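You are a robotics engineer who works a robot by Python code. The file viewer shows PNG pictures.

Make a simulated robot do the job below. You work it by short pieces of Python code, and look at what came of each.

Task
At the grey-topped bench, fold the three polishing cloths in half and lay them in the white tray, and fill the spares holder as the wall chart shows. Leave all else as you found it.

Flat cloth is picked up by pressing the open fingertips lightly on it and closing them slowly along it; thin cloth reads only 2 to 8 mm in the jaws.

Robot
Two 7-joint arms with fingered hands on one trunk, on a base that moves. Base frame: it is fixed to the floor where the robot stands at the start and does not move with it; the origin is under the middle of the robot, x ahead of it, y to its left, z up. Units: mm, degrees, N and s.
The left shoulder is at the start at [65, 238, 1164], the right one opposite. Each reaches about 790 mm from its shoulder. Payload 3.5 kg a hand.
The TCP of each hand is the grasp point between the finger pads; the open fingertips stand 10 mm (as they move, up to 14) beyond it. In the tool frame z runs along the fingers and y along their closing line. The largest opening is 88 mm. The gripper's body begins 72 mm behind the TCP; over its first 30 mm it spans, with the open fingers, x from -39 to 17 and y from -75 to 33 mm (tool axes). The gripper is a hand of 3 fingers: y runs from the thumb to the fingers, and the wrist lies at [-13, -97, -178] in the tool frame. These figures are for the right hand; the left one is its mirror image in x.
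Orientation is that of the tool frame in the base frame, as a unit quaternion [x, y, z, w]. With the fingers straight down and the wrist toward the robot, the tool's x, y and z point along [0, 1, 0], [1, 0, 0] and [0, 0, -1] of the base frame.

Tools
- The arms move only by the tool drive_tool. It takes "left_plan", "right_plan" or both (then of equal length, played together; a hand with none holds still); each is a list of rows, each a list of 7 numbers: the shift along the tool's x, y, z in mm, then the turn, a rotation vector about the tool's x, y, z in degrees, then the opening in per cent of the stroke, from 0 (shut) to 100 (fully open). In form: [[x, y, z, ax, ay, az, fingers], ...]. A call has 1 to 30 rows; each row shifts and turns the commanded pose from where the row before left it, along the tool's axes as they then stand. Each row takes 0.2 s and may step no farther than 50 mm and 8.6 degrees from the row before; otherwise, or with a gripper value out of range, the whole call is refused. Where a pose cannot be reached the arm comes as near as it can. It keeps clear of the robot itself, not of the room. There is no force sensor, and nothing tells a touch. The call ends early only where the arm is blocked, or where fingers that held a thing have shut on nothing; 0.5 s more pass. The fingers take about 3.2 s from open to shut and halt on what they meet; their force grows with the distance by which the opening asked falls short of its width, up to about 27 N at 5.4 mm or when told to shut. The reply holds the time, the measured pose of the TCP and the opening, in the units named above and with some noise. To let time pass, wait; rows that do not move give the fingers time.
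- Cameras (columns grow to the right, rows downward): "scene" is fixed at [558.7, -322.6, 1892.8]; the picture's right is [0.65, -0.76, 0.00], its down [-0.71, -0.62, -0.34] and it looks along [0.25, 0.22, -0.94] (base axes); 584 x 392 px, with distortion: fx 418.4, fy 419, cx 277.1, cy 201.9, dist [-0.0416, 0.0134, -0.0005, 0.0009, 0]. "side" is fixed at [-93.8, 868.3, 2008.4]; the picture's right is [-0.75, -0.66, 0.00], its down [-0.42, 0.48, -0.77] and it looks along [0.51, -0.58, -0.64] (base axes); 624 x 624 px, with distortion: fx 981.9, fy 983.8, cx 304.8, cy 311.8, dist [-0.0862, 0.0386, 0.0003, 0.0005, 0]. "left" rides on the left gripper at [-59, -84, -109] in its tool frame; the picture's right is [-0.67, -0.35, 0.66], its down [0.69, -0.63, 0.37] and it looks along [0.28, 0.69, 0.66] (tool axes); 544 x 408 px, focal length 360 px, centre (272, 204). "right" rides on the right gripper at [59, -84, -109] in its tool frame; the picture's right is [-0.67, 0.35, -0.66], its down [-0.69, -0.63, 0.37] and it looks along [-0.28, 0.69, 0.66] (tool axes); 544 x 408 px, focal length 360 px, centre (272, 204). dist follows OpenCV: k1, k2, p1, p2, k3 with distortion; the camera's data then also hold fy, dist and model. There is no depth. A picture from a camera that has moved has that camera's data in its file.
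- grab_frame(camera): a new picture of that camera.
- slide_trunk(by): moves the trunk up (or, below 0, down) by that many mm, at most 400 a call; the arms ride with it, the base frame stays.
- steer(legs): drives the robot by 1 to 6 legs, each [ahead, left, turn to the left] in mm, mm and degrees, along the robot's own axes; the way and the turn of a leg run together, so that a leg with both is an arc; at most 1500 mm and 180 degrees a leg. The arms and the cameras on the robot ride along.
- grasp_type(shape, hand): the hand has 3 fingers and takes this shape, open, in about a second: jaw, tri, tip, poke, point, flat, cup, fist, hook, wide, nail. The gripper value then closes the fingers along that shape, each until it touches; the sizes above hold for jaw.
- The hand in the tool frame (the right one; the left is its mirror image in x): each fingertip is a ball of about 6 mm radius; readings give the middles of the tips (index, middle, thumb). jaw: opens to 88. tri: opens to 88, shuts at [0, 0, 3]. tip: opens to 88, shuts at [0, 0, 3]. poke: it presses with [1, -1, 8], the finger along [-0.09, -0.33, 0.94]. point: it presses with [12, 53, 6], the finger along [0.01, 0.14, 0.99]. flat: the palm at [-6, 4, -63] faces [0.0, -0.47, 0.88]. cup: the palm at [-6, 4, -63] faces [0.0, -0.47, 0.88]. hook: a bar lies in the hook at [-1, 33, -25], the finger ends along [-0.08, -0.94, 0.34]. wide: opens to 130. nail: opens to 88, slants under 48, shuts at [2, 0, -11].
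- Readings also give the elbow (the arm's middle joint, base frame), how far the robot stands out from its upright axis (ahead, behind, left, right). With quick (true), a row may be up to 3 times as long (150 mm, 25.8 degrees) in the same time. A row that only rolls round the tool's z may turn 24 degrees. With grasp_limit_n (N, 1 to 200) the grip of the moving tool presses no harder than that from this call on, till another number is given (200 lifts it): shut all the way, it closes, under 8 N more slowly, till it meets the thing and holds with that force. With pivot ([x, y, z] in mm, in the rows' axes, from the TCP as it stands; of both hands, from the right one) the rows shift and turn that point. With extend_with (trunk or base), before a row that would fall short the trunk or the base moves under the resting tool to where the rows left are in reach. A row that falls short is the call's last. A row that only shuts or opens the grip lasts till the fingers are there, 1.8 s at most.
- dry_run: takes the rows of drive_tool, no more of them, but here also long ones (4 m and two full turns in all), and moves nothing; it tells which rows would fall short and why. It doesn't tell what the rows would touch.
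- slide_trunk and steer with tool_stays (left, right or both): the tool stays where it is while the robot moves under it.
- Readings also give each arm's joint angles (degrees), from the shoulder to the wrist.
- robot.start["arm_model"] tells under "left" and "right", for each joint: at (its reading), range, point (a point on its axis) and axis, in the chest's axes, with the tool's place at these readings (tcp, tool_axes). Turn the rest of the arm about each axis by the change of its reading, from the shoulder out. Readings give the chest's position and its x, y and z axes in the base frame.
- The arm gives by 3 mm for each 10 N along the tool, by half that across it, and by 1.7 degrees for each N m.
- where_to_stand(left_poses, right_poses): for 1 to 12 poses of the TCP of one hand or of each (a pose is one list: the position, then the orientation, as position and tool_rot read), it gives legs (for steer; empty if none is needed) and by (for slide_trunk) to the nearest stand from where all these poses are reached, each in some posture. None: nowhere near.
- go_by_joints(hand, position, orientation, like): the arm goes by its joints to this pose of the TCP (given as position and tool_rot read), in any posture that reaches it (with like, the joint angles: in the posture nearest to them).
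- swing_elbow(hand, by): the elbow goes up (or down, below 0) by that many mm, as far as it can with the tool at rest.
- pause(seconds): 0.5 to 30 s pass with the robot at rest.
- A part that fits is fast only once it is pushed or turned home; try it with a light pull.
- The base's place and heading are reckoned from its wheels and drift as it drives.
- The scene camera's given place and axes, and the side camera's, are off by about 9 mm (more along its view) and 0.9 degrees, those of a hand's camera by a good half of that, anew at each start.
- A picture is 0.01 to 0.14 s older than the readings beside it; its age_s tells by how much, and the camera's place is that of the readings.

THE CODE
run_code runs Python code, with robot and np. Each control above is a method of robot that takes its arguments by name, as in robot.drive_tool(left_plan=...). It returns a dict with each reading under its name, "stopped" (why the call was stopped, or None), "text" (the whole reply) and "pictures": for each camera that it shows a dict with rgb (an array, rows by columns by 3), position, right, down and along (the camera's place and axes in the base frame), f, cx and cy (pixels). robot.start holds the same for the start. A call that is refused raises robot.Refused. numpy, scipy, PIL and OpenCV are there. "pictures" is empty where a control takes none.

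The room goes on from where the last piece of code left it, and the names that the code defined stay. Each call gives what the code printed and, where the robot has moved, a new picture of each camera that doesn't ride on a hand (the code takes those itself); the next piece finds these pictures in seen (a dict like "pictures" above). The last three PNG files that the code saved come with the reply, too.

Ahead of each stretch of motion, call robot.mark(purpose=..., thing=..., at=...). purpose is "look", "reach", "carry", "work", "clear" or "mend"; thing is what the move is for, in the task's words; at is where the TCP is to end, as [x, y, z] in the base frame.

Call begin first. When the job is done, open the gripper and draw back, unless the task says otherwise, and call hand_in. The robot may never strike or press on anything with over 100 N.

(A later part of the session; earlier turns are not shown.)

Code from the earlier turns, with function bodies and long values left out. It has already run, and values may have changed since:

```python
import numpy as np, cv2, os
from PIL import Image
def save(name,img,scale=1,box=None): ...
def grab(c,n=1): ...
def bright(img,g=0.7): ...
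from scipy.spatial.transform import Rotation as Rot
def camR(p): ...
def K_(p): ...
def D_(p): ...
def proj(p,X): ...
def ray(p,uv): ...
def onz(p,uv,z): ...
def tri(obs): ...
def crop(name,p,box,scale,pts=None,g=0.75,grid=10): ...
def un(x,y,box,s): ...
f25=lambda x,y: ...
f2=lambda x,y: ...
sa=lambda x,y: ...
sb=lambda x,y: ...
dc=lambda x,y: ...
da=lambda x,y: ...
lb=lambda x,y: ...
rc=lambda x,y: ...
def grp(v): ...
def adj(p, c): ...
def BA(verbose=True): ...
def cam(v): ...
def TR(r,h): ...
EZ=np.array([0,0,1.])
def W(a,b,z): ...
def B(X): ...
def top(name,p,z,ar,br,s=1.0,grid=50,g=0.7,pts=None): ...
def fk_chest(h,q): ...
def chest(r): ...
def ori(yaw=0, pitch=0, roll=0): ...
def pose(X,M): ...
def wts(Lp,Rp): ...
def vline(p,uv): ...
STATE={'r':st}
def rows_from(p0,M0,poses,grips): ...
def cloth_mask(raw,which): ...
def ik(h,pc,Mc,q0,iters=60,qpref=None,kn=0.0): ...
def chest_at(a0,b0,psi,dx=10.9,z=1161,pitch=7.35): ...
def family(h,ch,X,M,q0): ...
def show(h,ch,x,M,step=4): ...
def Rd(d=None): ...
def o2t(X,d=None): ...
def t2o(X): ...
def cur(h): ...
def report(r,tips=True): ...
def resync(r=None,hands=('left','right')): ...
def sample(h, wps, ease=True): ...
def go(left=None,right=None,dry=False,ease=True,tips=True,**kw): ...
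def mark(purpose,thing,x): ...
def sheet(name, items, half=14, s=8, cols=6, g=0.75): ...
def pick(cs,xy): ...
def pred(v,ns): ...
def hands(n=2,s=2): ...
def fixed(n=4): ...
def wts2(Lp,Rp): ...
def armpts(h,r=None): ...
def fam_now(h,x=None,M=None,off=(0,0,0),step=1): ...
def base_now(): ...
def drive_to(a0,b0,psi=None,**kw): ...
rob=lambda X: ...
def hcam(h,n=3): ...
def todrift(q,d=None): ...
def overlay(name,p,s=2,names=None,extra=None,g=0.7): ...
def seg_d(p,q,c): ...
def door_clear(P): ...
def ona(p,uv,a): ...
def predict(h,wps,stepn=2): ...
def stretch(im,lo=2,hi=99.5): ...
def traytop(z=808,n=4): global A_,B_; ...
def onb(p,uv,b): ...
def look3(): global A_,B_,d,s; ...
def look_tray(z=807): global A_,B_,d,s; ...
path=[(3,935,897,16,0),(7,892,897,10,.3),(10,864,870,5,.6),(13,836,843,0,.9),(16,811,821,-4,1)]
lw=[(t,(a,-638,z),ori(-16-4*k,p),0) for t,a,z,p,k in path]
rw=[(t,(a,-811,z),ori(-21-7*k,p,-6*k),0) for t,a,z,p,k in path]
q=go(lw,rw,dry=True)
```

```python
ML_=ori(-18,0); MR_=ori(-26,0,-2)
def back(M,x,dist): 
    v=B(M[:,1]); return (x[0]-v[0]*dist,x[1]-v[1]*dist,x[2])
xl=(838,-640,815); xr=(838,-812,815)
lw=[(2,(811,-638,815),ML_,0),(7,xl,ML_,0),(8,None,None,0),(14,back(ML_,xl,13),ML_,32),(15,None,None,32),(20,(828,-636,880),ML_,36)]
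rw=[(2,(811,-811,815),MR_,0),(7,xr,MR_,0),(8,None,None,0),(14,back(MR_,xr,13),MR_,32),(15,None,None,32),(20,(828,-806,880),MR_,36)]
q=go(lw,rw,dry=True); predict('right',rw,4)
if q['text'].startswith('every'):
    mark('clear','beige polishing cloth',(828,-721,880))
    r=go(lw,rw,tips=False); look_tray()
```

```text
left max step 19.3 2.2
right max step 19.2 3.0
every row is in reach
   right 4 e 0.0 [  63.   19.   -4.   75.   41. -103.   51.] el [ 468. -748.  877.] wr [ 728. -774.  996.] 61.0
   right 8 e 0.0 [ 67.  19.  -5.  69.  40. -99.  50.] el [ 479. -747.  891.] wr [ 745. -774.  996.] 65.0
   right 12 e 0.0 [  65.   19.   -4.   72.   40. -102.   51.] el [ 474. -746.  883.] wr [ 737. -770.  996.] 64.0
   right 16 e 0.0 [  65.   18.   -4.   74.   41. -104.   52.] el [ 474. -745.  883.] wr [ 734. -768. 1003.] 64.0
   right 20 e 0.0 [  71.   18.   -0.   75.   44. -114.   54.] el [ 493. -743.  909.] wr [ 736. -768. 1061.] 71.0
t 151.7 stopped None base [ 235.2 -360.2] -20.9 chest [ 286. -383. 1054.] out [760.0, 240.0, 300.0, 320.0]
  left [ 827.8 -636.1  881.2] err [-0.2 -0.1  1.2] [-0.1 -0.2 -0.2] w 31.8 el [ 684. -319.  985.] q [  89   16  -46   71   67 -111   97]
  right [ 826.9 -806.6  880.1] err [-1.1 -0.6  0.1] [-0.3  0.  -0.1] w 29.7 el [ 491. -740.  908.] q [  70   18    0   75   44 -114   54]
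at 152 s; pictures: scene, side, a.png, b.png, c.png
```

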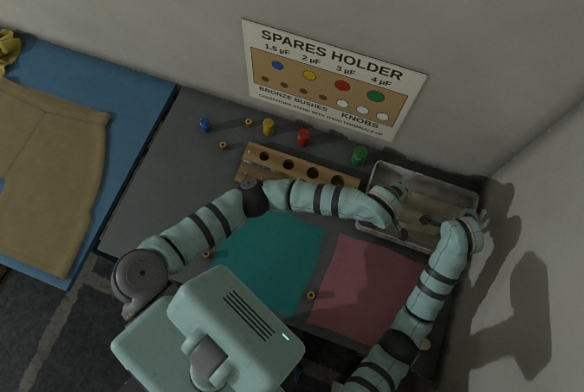

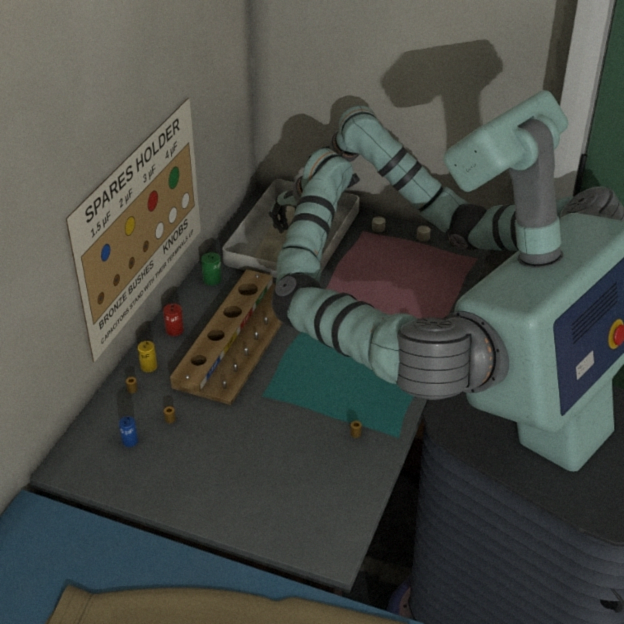

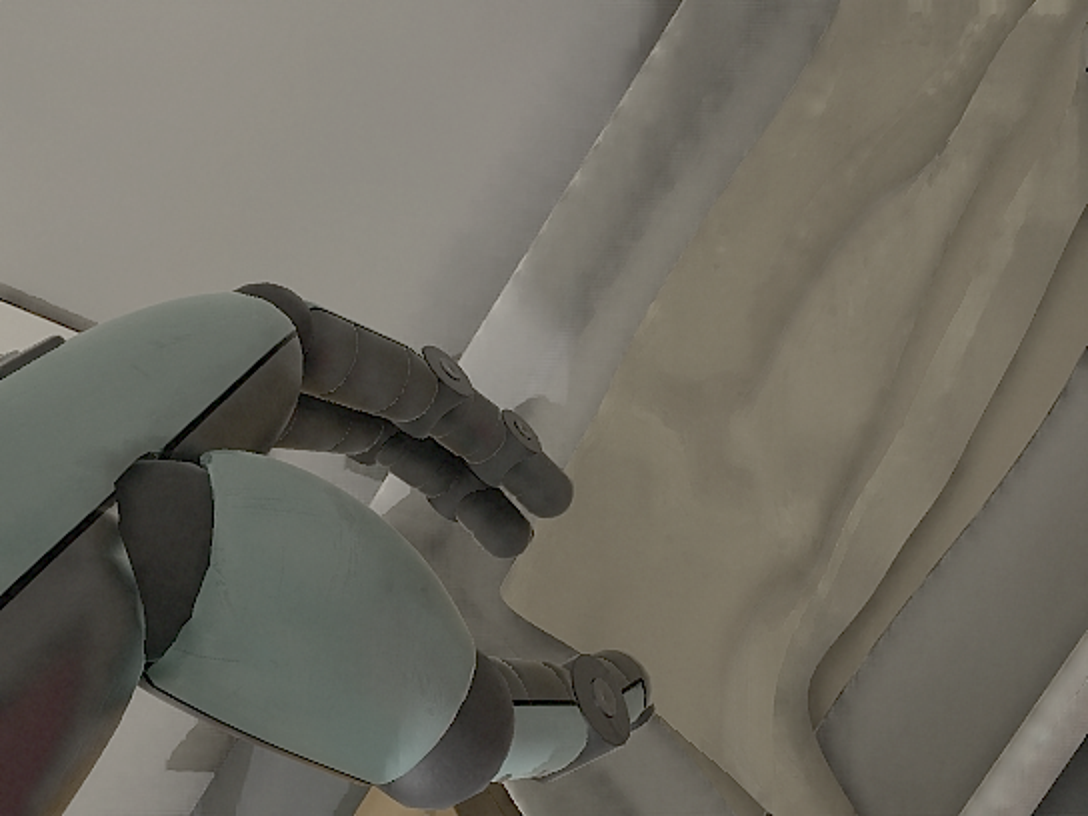

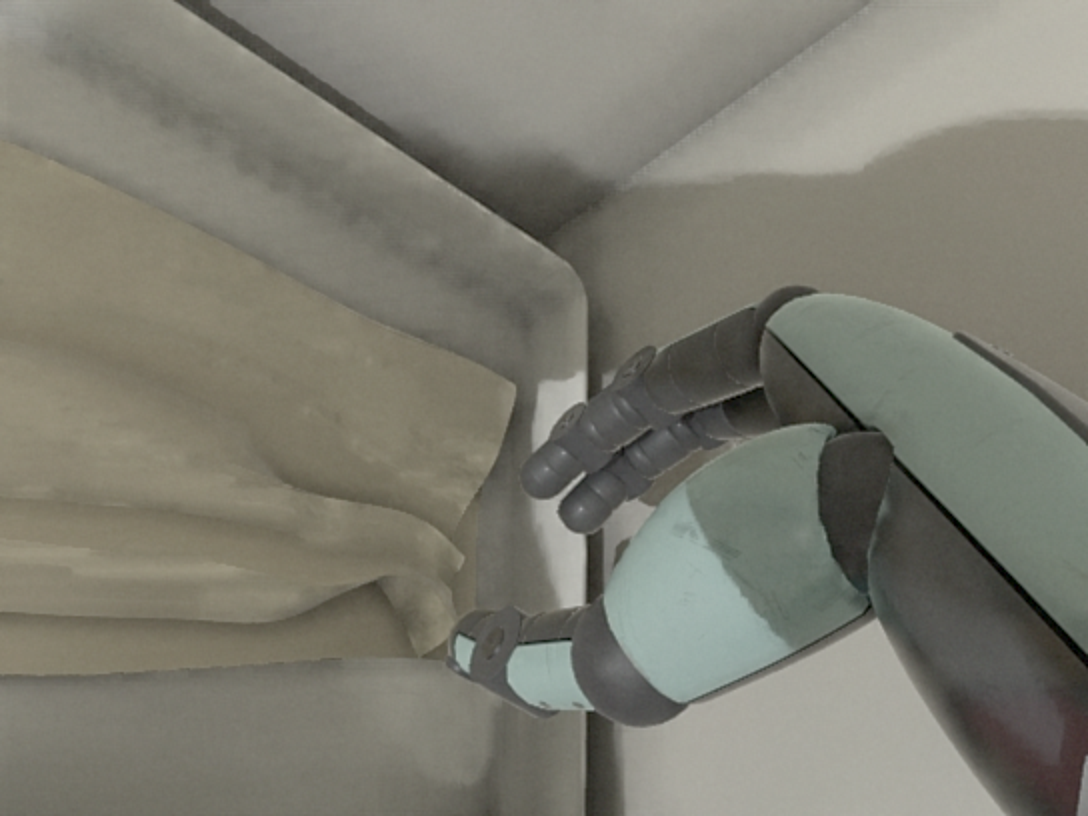

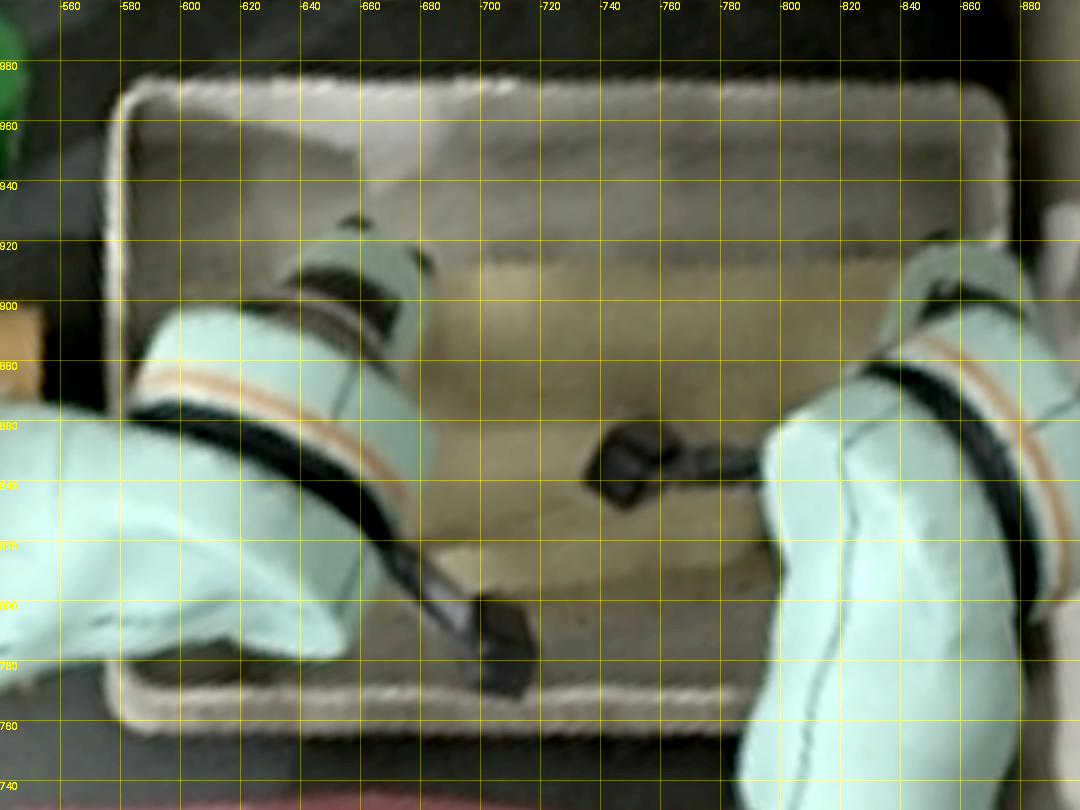

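```python
def chest_t(t):
    r=STATE['r']; c,Cm=chest(r); t0=(np.degrees(np.arcsin(-Cm[2,0]))-7.35)/0.0795
    fw=Cm[:,0].copy(); fw[2]=0; fw/=np.linalg.norm(fw); lat=np.cross(EZ,fw)
    return c+fw*0.384*(t-t0)-EZ*1.07*(t-t0), Rot.from_rotvec(lat*np.radians(0.0795*(t-t0))).as_matrix()@Cm
def simpath(h,poses,t,q=None,n=8,pr=True):
    c,Cm=chest_t(t); q=np.array(STATE['r'][h+'_joint angles'] if q is None else q,float); x0,M0=cur(h); res=[]
    for x,M in poses:
        worst=999; zmin=9999
        for k in np.linspace(0,1,n+1)[1:]:
            xx=x0+(np.array(x)-x0)*k; MM=Rot.from_rotvec(Rot.from_matrix(M@M0.T).as_rotvec()*k).as_matrix()@M0
            p=t2o(W(*xx)); Mo=Rd().T@MM
            q,e,pts=ik(h,Cm.T@(p+Mo@np.array([0,-2.8,-2.8])-c),Cm.T@Mo,q,12); P=B(o2t(pts@Cm.T+c)); worst=min(worst,door_clear(P)); zmin=min(zmin,P[3,2])
        if pr: print('  ',h,x,'e',round(e,1),q.round(0),'el',P[3].round(0),'zmin',round(zmin),worst if h=='right' else '')
        x0,M0=np.array(x,float),M
    return q
for t in (100,65):
    print('t',t)
    simpath('left',[((712,-285,880),ori(-5)),((712,-285,810),ori(-5)),((720,-300,1060),ori(-10,20)),((945,-622,1055),ori(-16,30)),((790,-622,905),ori(-16,10)),((905,-622,825),ori(-16,12)),((712,-570,900),ori(-10)),((712,-570,810),ori(-10))],t)
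    simpath('right',[((708,-480,880),ori(-5)),((708,-480,810),ori(-5)),((720,-495,1060),ori(-10,20)),((945,-817,1055),ori(-21,30)),((790,-817,905),ori(-25,10)),((905,-817,825),ori(-21,12)),((708,-765,900),ori(-20)),((708,-765,810),ori(-20))],t)
```

```text
t 100
   left (712, -285, 880) e 42.8 [  47.   70.  -22.  142.  105. -140.  139.] el [644.  10. 972.] zmin 941 
   left (712, -285, 810) e 28.8 [  29.   53.  -19.  142.   81. -141.  124.] el [590.  -5. 867.] zmin 867 
   left (720, -300, 1060) e 35.3 [  79.   77.  -16.  142.  133. -155.  149.] el [ 676.  -16. 1085.] zmin 885 
   left (945, -622, 1055) e 0.0 [ 99.  22. -41.  66.  41. -93.  83.] el [ 702. -309. 1047.] zmin 960 
   left (790, -622, 905) e 0.0 [  79.   10.  -38.   89.   55. -130.  106.] el [ 665. -320.  931.] zmin 931 
   left (905, -622, 825) e 0.0 [ 82.  16. -48.  63.  42. -88.  88.] el [ 682. -304.  950.] zmin 933 
   left (712, -570, 900) e 6.9 [  84.   20.  -49.  105.  107. -162.  158.] el [ 694. -289.  965.] zmin 870 
   left (712, -570, 810) e 0.0 [  68.   14.  -48.  103.   74. -147.  136.] el [ 654. -277.  881.] zmin 881 
   right (708, -480, 880) e 0.0 [  53.  -20.  -20.  110.   43. -149.   74.] el [ 444. -541.  832.] zmin 832 82.0
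   right (708, -480, 810) e 0.0 [  47.   -9.  -30.  109.   40. -132.   74.] el [ 422. -594.  801.] zmin 801 141.0
   right (720, -495, 1060) e 9.9 [  77.  -21.  -10.  114.   45. -162.   82.] el [ 510. -534.  917.] zmin 809 142.0
   right (945, -817, 1055) e 0.0 [ 91.  28. -16.  55.  36. -72.  43.] el [ 524. -762. 1023.] zmin 920 69.0
   right (790, -817, 905) e 0.0 [  61.   30.   -7.   94.   53. -111.   61.] el [ 442. -796.  889.] zmin 889 25.0
   right (905, -817, 825) e 0.0 [ 73.  24. -18.  55.  38. -70.  43.] el [ 493. -763.  928.] zmin 891 28.0
   right (708, -765, 900) e 0.0 [  56.   26.   -2.  111.   79. -146.   81.] el [ 429. -781.  861.] zmin 861 26.0
   right (708, -765, 810) e 0.0 [  45.   25.   -7.  110.   59. -121.   66.] el [ 380. -775.  821.] zmin 821 2.0
t 65
   left (712, -285, 880) e 23.2 [  40.   66.  -27.  142.   89. -132.  130.] el [621.  14. 984.] zmin 960 
   left (712, -285, 810) e 0.0 [  28.   58.  -30.  141.   66. -123.  118.] el [581.  14. 925.] zmin 925 
   left (720, -300, 1060) e 47.5 [  67.   73.  -17.  142.  119. -151.  144.] el [ 664.  -10. 1085.] zmin 934 
   left (945, -622, 1055) e 0.0 [ 93.  20. -44.  63.  37. -87.  83.] el [ 688. -304. 1071.] zmin 980 
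   left (790, -622, 905) e 0.0 [  74.   10.  -42.   85.   49. -119.  102.] el [ 651. -307.  961.] zmin 961 
   left (905, -622, 825) e 0.0 [ 79.  13. -51.  54.  37. -78.  85.] el [ 661. -310.  984.] zmin 963 
   left (712, -570, 900) e 5.0 [  60.   -3.  -29.  101.   65. -162.  123.] el [ 584. -325.  893.] zmin 893 
   left (712, -570, 810) e 0.0 [  58.    9.  -45.   97.   55. -135.  119.] el [ 611. -273.  886.] zmin 886 
   right (708, -480, 880) e 0.0 [  47.  -15.  -24.  107.   39. -136.   70.] el [ 423. -564.  856.] zmin 856 75.0
   right (708, -480, 810) e 0.0 [  42.   -6.  -33.  104.   34. -120.   69.] el [ 400. -606.  834.] zmin 834 143.0
   right (720, -495, 1060) e 0.5 [  67.  -21.  -14.  114.   34. -147.   71.] el [ 480. -535.  927.] zmin 839 146.0
   right (945, -817, 1055) e 0.0 [ 86.  23. -13.  51.  30. -65.  39.] el [ 514. -746. 1045.] zmin 929 74.0
   right (790, -817, 905) e 0.0 [  56.   23.   -4.   90.   44. -103.   53.] el [ 428. -768.  907.] zmin 907 32.0
   right (905, -817, 825) e 0.0 [ 72.  19. -15.  43.  32. -59.  36.] el [ 491. -738.  968.] zmin 911 35.0
   right (708, -765, 900) e 0.0 [  50.   17.    1.  108.   62. -135.   65.] el [ 412. -740.  873.] zmin 873 36.0
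   right (708, -765, 810) e 0.0 [  40.   20.   -6.  104.   49. -111.   55.] el [ 363. -746.  844.] zmin 844 11.0
at 152 s; pictures: none, as the robot has not moved
```

```python
resync()
mark('reach','teal polishing cloth',(711,-382,812))
r=drive_to(130,-170); resync()
Mp=ori(-8)
lw=[(10,(705,-285,870),Mp,38)]; rw=[(10,(700,-479,870),Mp,38)]
q=go(lw,rw,dry=True); predict('right',rw,5); predict('left',lw,5)
if q['text'].startswith('every'):
    r=go(lw,rw,tips=False)
    A_=hcam('left');B_=hcam('right'); print(overlay('a.png',A_),overlay('b.png',B_))
```

```text
t 154.0 stopped None base [ 131.9 -173.9] -21.0 chest [ 182. -191. 1054.] out [760.0, 260.0, 300.0, 320.0]
  left [ 722.2 -447.5  880.1] err [-1.8  3.4 -1.1] [ 0.  -0.  -0.2] w 31.8 el [ 581. -130.  984.] q [  89   16  -46   71   67 -111   97]
  right [ 720.7 -617.7  879.3] err [-2.2  3.7 -0.8] [-0.  -0.  -0.2] w 29.8 el [ 385. -550.  908.] q [  70   18    0   75   44 -114   54]
left max step 24.2 1.6
right max step 20.8 2.7
every row is in reach
   right 5 e 0.0 [  67.   12.   -1.   84.   48. -120.   54.] el [ 384. -523.  883.] wr [ 613. -527. 1056.] 235.0
   right 10 e 0.0 [  64.    6.   -4.   91.   51. -123.   53.] el [ 380. -495.  867.] wr [ 600. -478. 1051.] 263.0
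   left 5 e 0.0 [  80.   26.  -44.   92.   75. -127.  112.] el [599. -63. 954.] wr [ 620. -330. 1057.] 
   left 10 e 0.0 [  72.   37.  -41.  108.   85. -137.  124.] el [603.   7. 941.] wr [ 609. -258. 1052.] 
t 157.0 stopped None base [ 131.9 -173.9] -21.0 chest [ 182. -190. 1054.] out [700.0, 260.0, 410.0, 310.0]
  left [ 705.4 -283.5  869.9] err [ 0.4  1.5 -0.1] [-0.2  0.  -0. ] w 33.6 el [601.   9. 940.] q [  72   37  -41  108   84 -137  124]
  right [ 699.8 -479.   870.3] err [-0.2 -0.   0.3] [-0.2 -0.1  0.1] w 30.8 el [ 374. -522.  875.] q [  65   13  -10   91   57 -121   58]
['h1', 'h2', 'h3', 'scrL', 'cB', 'cY', 'cR', 'bush1', 'bush2', 'chBL', 'tFL'] ['h3', 'h4', 'scrR', 'cG', 'chBR', 'tFR', 'pFL']
at 157 s; pictures: scene, side, a.png, b.png
```

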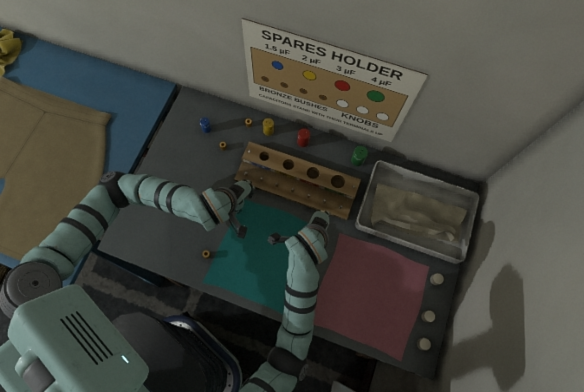

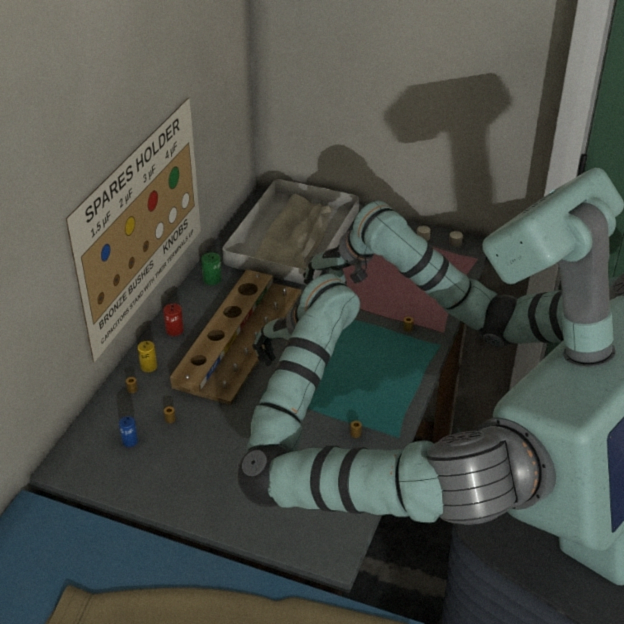

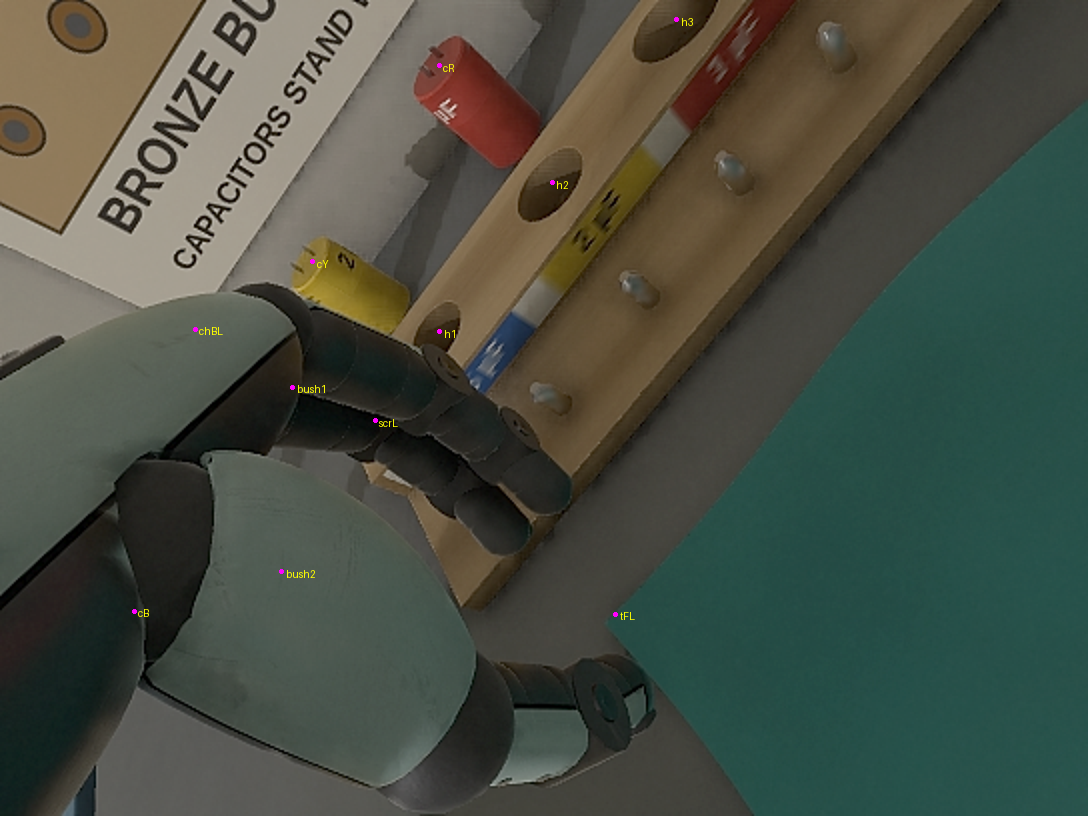

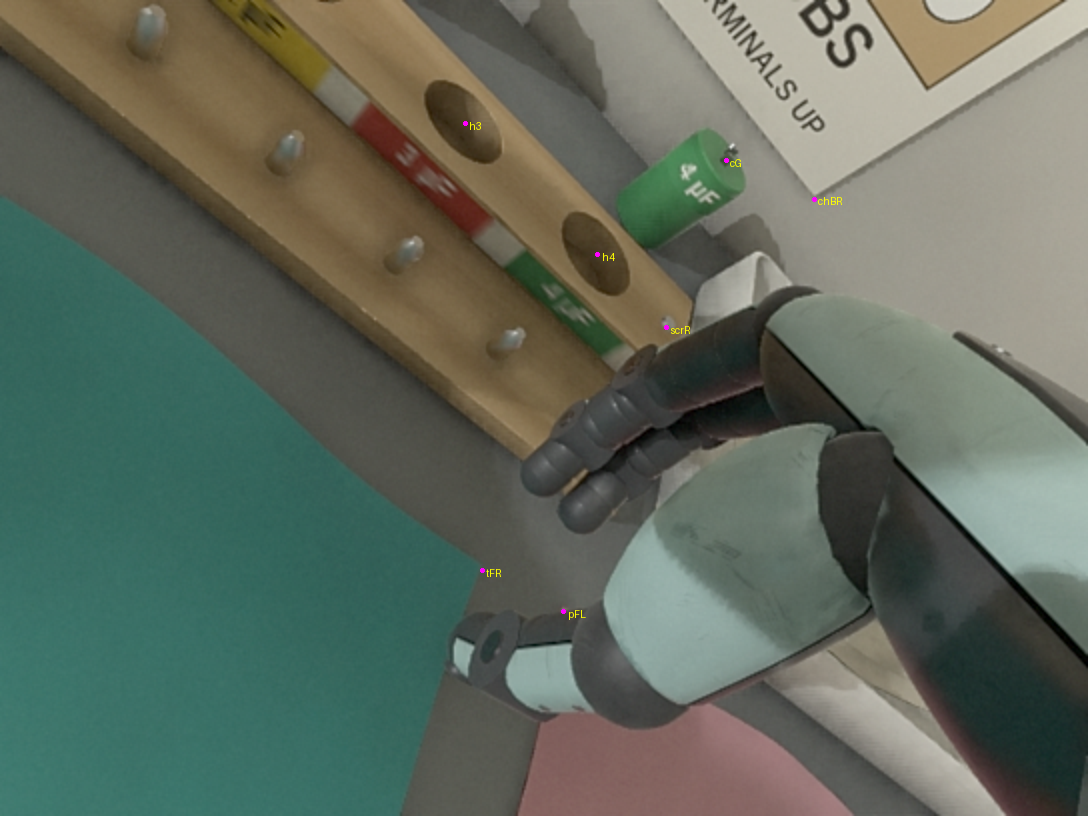

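```python
KEEP={'tealL':hcam('left',6),'tealR':hcam('right',6)}
eL=[B(onz(A_,f2(*u),801)) for u in [(606,622),(680,545),(750,465)]]; eR=[B(onz(B_,f2(*u),801)) for u in [(482,563),(400,507),(330,447)]]
print(np.round(eL,1),np.round(eR,1))
aL=np.interp(285,[-e[1] for e in eL],[e[0] for e in eL]); aR=np.interp(-(-481),[-e[1] for e in eR][::-1],[e[0] for e in eR][::-1]); print(aL,aR)
Mp=ori(-5)
xl=(aL-20,eL[0][1]-25+2,806.5); xr=(aR-20,eR[0][1]+28+2,806.5)
lw=[(5,(*xl[:2],820),Mp,38),(9,xl,Mp,38)]; rw=[(5,(*xr[:2],820),Mp,38),(9,xr,Mp,38)]
q=go(lw,rw,dry=True); predict('right',rw,9); predict('left',lw,9)
r=go(lw,rw)
A_=hcam('left');B_=hcam('right'); overlay('a.png',A_,names=[],g=.55);overlay('b.png',B_,names=[])
```

```text
[[ 733.  -257.   801. ]
 [ 731.7 -289.4  801. ]
 [ 732.  -319.6  801. ]] [[ 728.7 -506.8  801. ]
 [ 728.5 -473.6  801. ]
 [ 731.6 -446.3  801. ]]
731.8642494909132 728.5049591131333
left max step 13.8 0.9
right max step 13.9 0.9
every row is in reach
   right 9 e 0.0 [  60.   14.  -15.   86.   51. -105.   49.] el [ 358. -527.  856.] wr [ 609. -480.  988.] 230.0
   left 9 e 0.0 [  66.   35.  -44.  105.   71. -128.  120.] el [587.  16. 907.] wr [ 614. -258.  987.] 
t 159.3 stopped None base [ 132.  -174.1] -21.0 chest [ 180. -189. 1054.] out [700.0, 260.0, 410.0, 320.0]
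  left [ 711.8 -278.9  810.7] err [-0.1  1.1  4.2] [-0.3  0.1 -0.3] w 34.2 el [585.  18. 909.] q [  66   36  -44  105   71 -127  119]
      tips [[-4.7, 22.5, 3.3], [9.3, 22.1, 2.6], [-0.3, -23.0, 2.1]]
  right [ 708.1 -476.9  810.7] err [-0.4 -0.1  4.2] [-0.2 -0.4 -0.3] w 34.0 el [ 356. -527.  857.] q [  60   14  -15   86   50 -105   49]
      tips [[6.1, 21.9, 3.0], [-8.8, 23.7, 2.6], [0.2, -22.4, 2.1]]
at 159 s; pictures: scene, side, a.png, b.png
```

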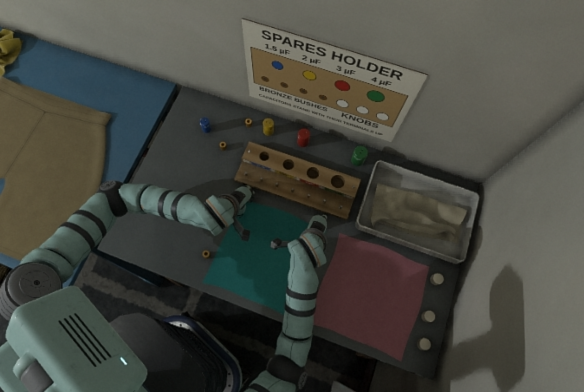

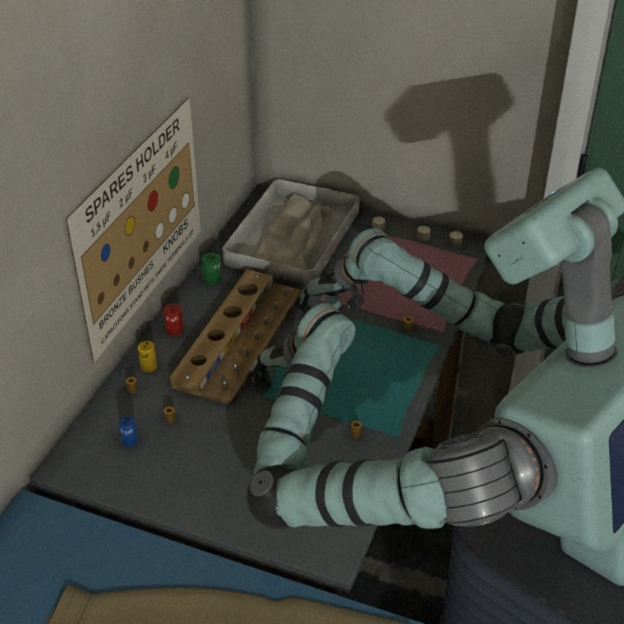

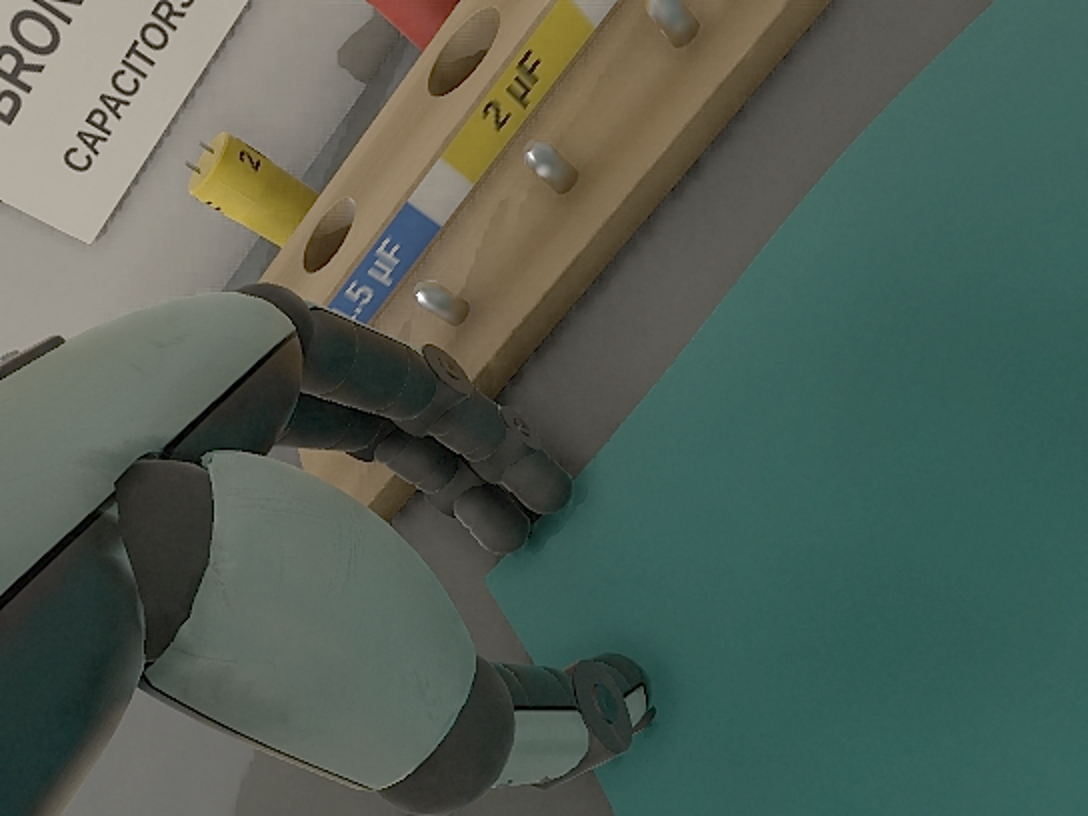

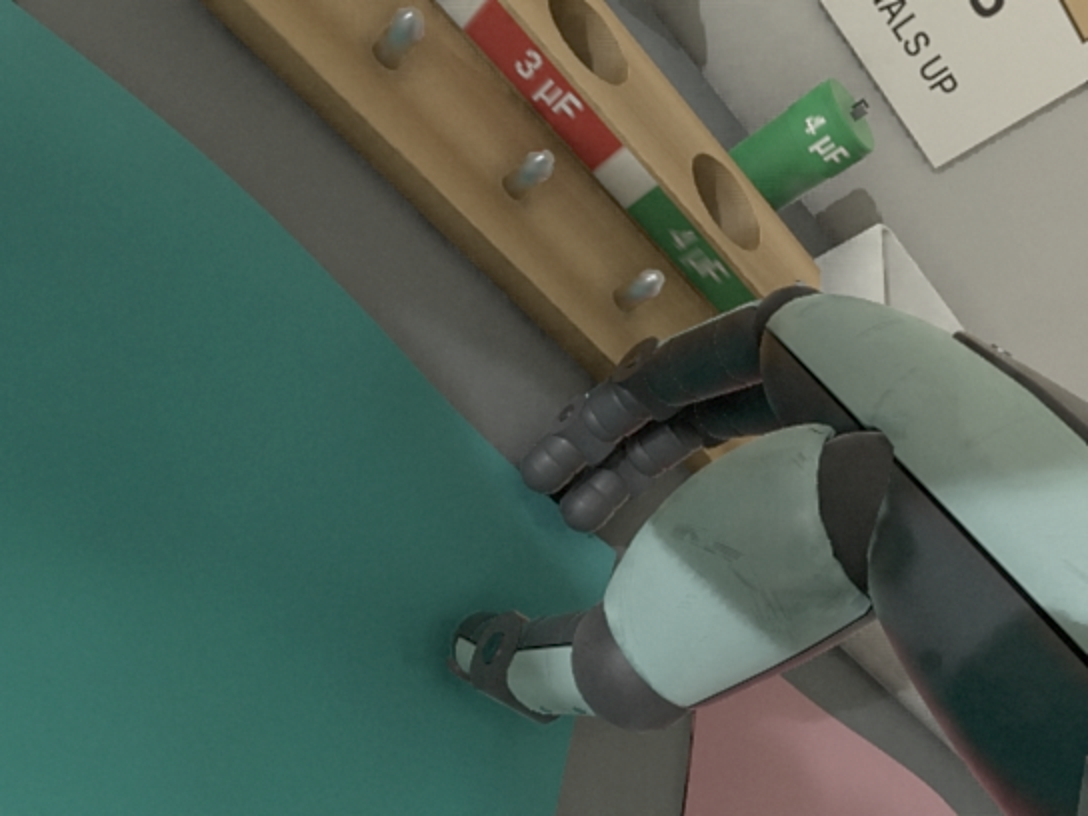

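```python
KEEP['tealL2']=hcam('left',5);KEEP['tealR2']=hcam('right',5)
mark('work','teal polishing cloth',(710,-378,810))
Mp2=ori(-5,2)
r=go([(3,None,Mp2,0),(4,None,None,0)],[(3,None,Mp2,0),(4,None,None,0)])
A_=hcam('left');B_=hcam('right'); overlay('a.png',A_,names=[],g=.55);overlay('b.png',B_,names=[])
```

```text
t 160.6 stopped None base [ 132. -174.] -21.0 chest [ 179. -189. 1054.] out [690.0, 260.0, 410.0, 320.0]
  left [ 711.8 -278.9  811. ] err [-0.1  1.1  4.5] [-0.  -0.   0.1] w 22.8 el [585.  17. 907.] q [  66   36  -44  106   69 -127  120]
      tips [[-4.4, 19.2, 3.1], [9.2, 7.5, 3.3], [-0.4, -22.4, 2.4]]
  right [ 707.  -476.5  809.6] err [-1.5  0.2  3.1] [ 0.1 -0.2 -0.2] w 6.2 el [ 352. -528.  852.] q [  59   14  -15   88   49 -103   49]
      tips [[5.6, 6.4, 2.7], [-9.1, 7.9, 1.8], [-0.4, -4.4, 1.3]]
at 161 s; pictures: scene, side, a.png, b.png
```

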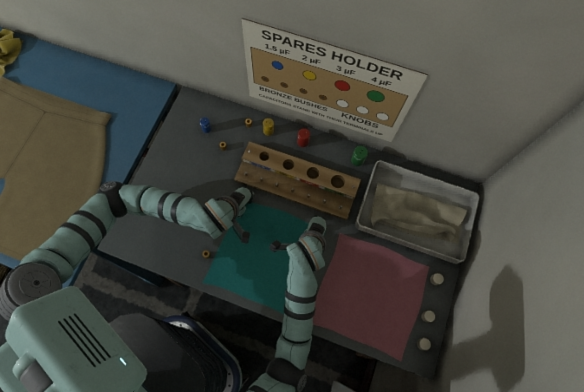

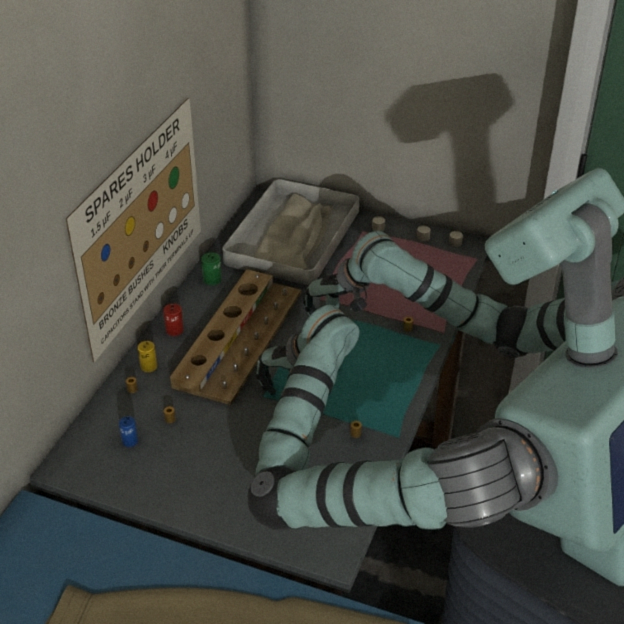

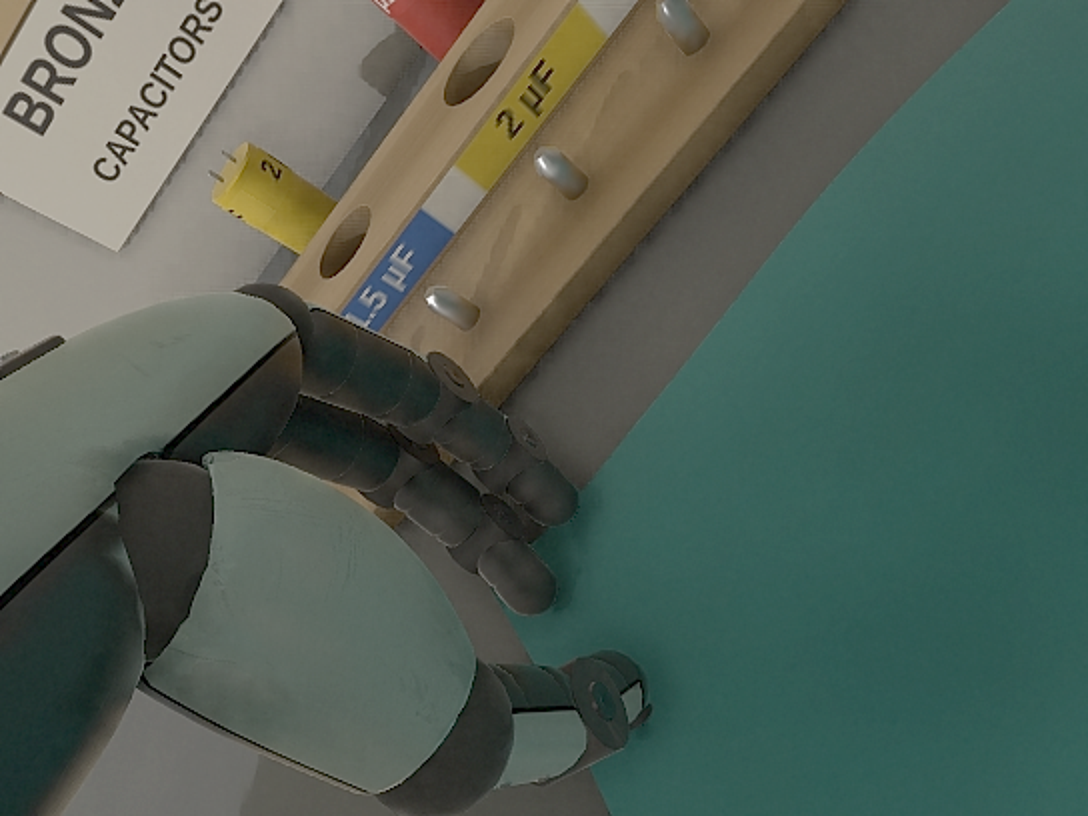

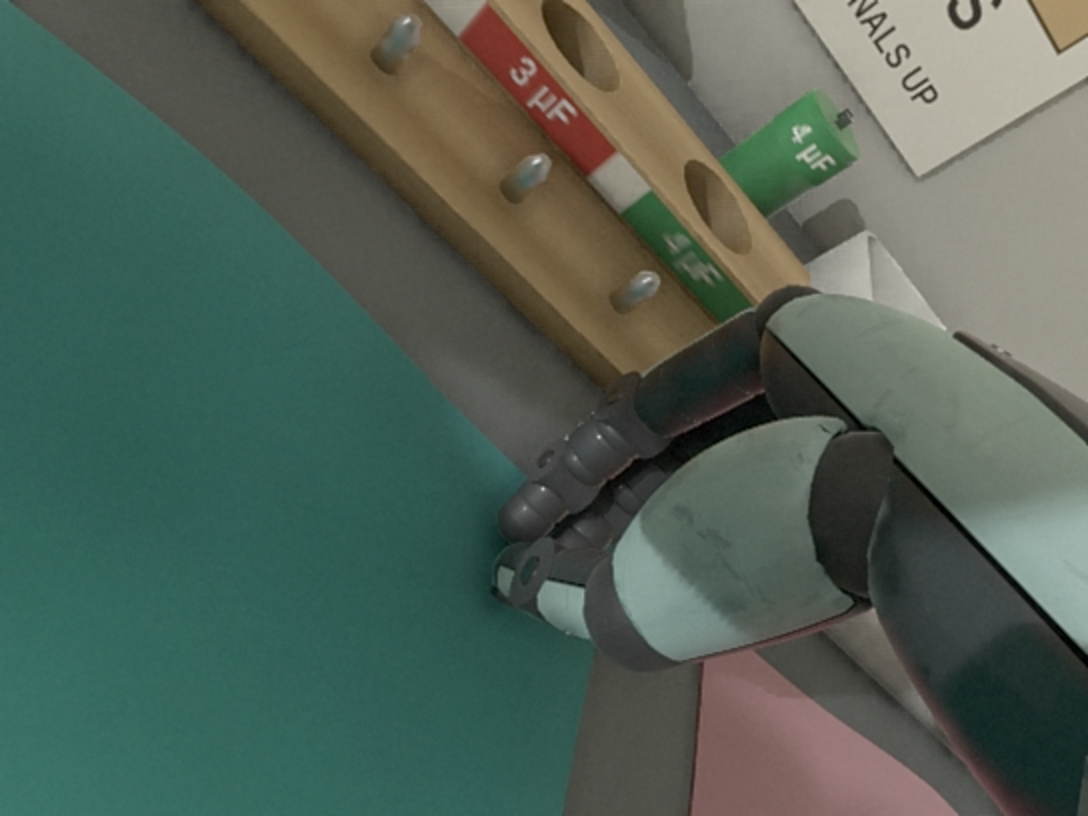

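```python
mark('mend','teal polishing cloth',(700,-378,810))
Mp=ori(-5,1)
xl=(aL-32,-281,807.5); xr=(aR-32,-476,807.5)
r=go([(2,(711,-280,818),None,0),(8,(*xl[:2],818),Mp,48),(11,xl,Mp,48)],[(2,(708,-477,818),None,0),(8,(*xr[:2],818),Mp,48),(11,xr,Mp,48)])
r=go([(5,None,None,28)],[(5,None,None,28)])
A_=hcam('left');B_=hcam('right'); overlay('a.png',A_,names=[],g=.55);overlay('b.png',B_,names=[])
```

```text
t 163.3 stopped None base [ 131.9 -173.9] -21.0 chest [ 180. -189. 1054.] out [690.0, 260.0, 410.0, 320.0]
  left [ 699.5 -279.8  810.8] err [-0.4  1.2  3.3] [0.1 0.2 0.1] w 41.2 el [583.  16. 904.] q [  65   35  -44  108   72 -131  123]
      tips [[-5.3, 27.3, 3.3], [9.5, 26.6, 3.3], [1.1, -27.3, 1.9]]
  right [ 696.1 -475.5  810.7] err [-0.4  0.5  3.2] [ 0.1  0.1 -0.2] w 41.4 el [ 347. -528.  848.] q [  58   14  -14   90   51 -107   50]
      tips [[5.2, 26.6, 2.9], [-8.3, 26.5, 3.3], [-0.2, -27.3, 1.7]]
t 167.1 stopped None base [ 131.9 -173.9] -21.0 chest [ 180. -189. 1054.] out [690.0, 260.0, 410.0, 320.0]
  left [ 700.1 -279.8  810.7] err [0.2 1.2 3.2] [-0.  -0.1  0.2] w 26.5 el [583.  16. 904.] q [  65   35  -44  108   71 -131  123]
      tips [[-5.2, 18.5, 3.3], [9.6, 19.5, 3.2], [0.4, -18.3, 1.4]]
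  right [ 696.1 -475.7  811. ] err [-0.4  0.3  3.5] [ 0.1 -0.1 -0.2] w 23.9 el [ 347. -528.  847.] q [  58   14  -14   90   51 -107   50]
      tips [[5.3, 19.3, 3.9], [-9.3, 18.0, 4.1], [-0.1, -19.5, 2.0]]
at 167 s; pictures: scene, side, a.png, b.png
```

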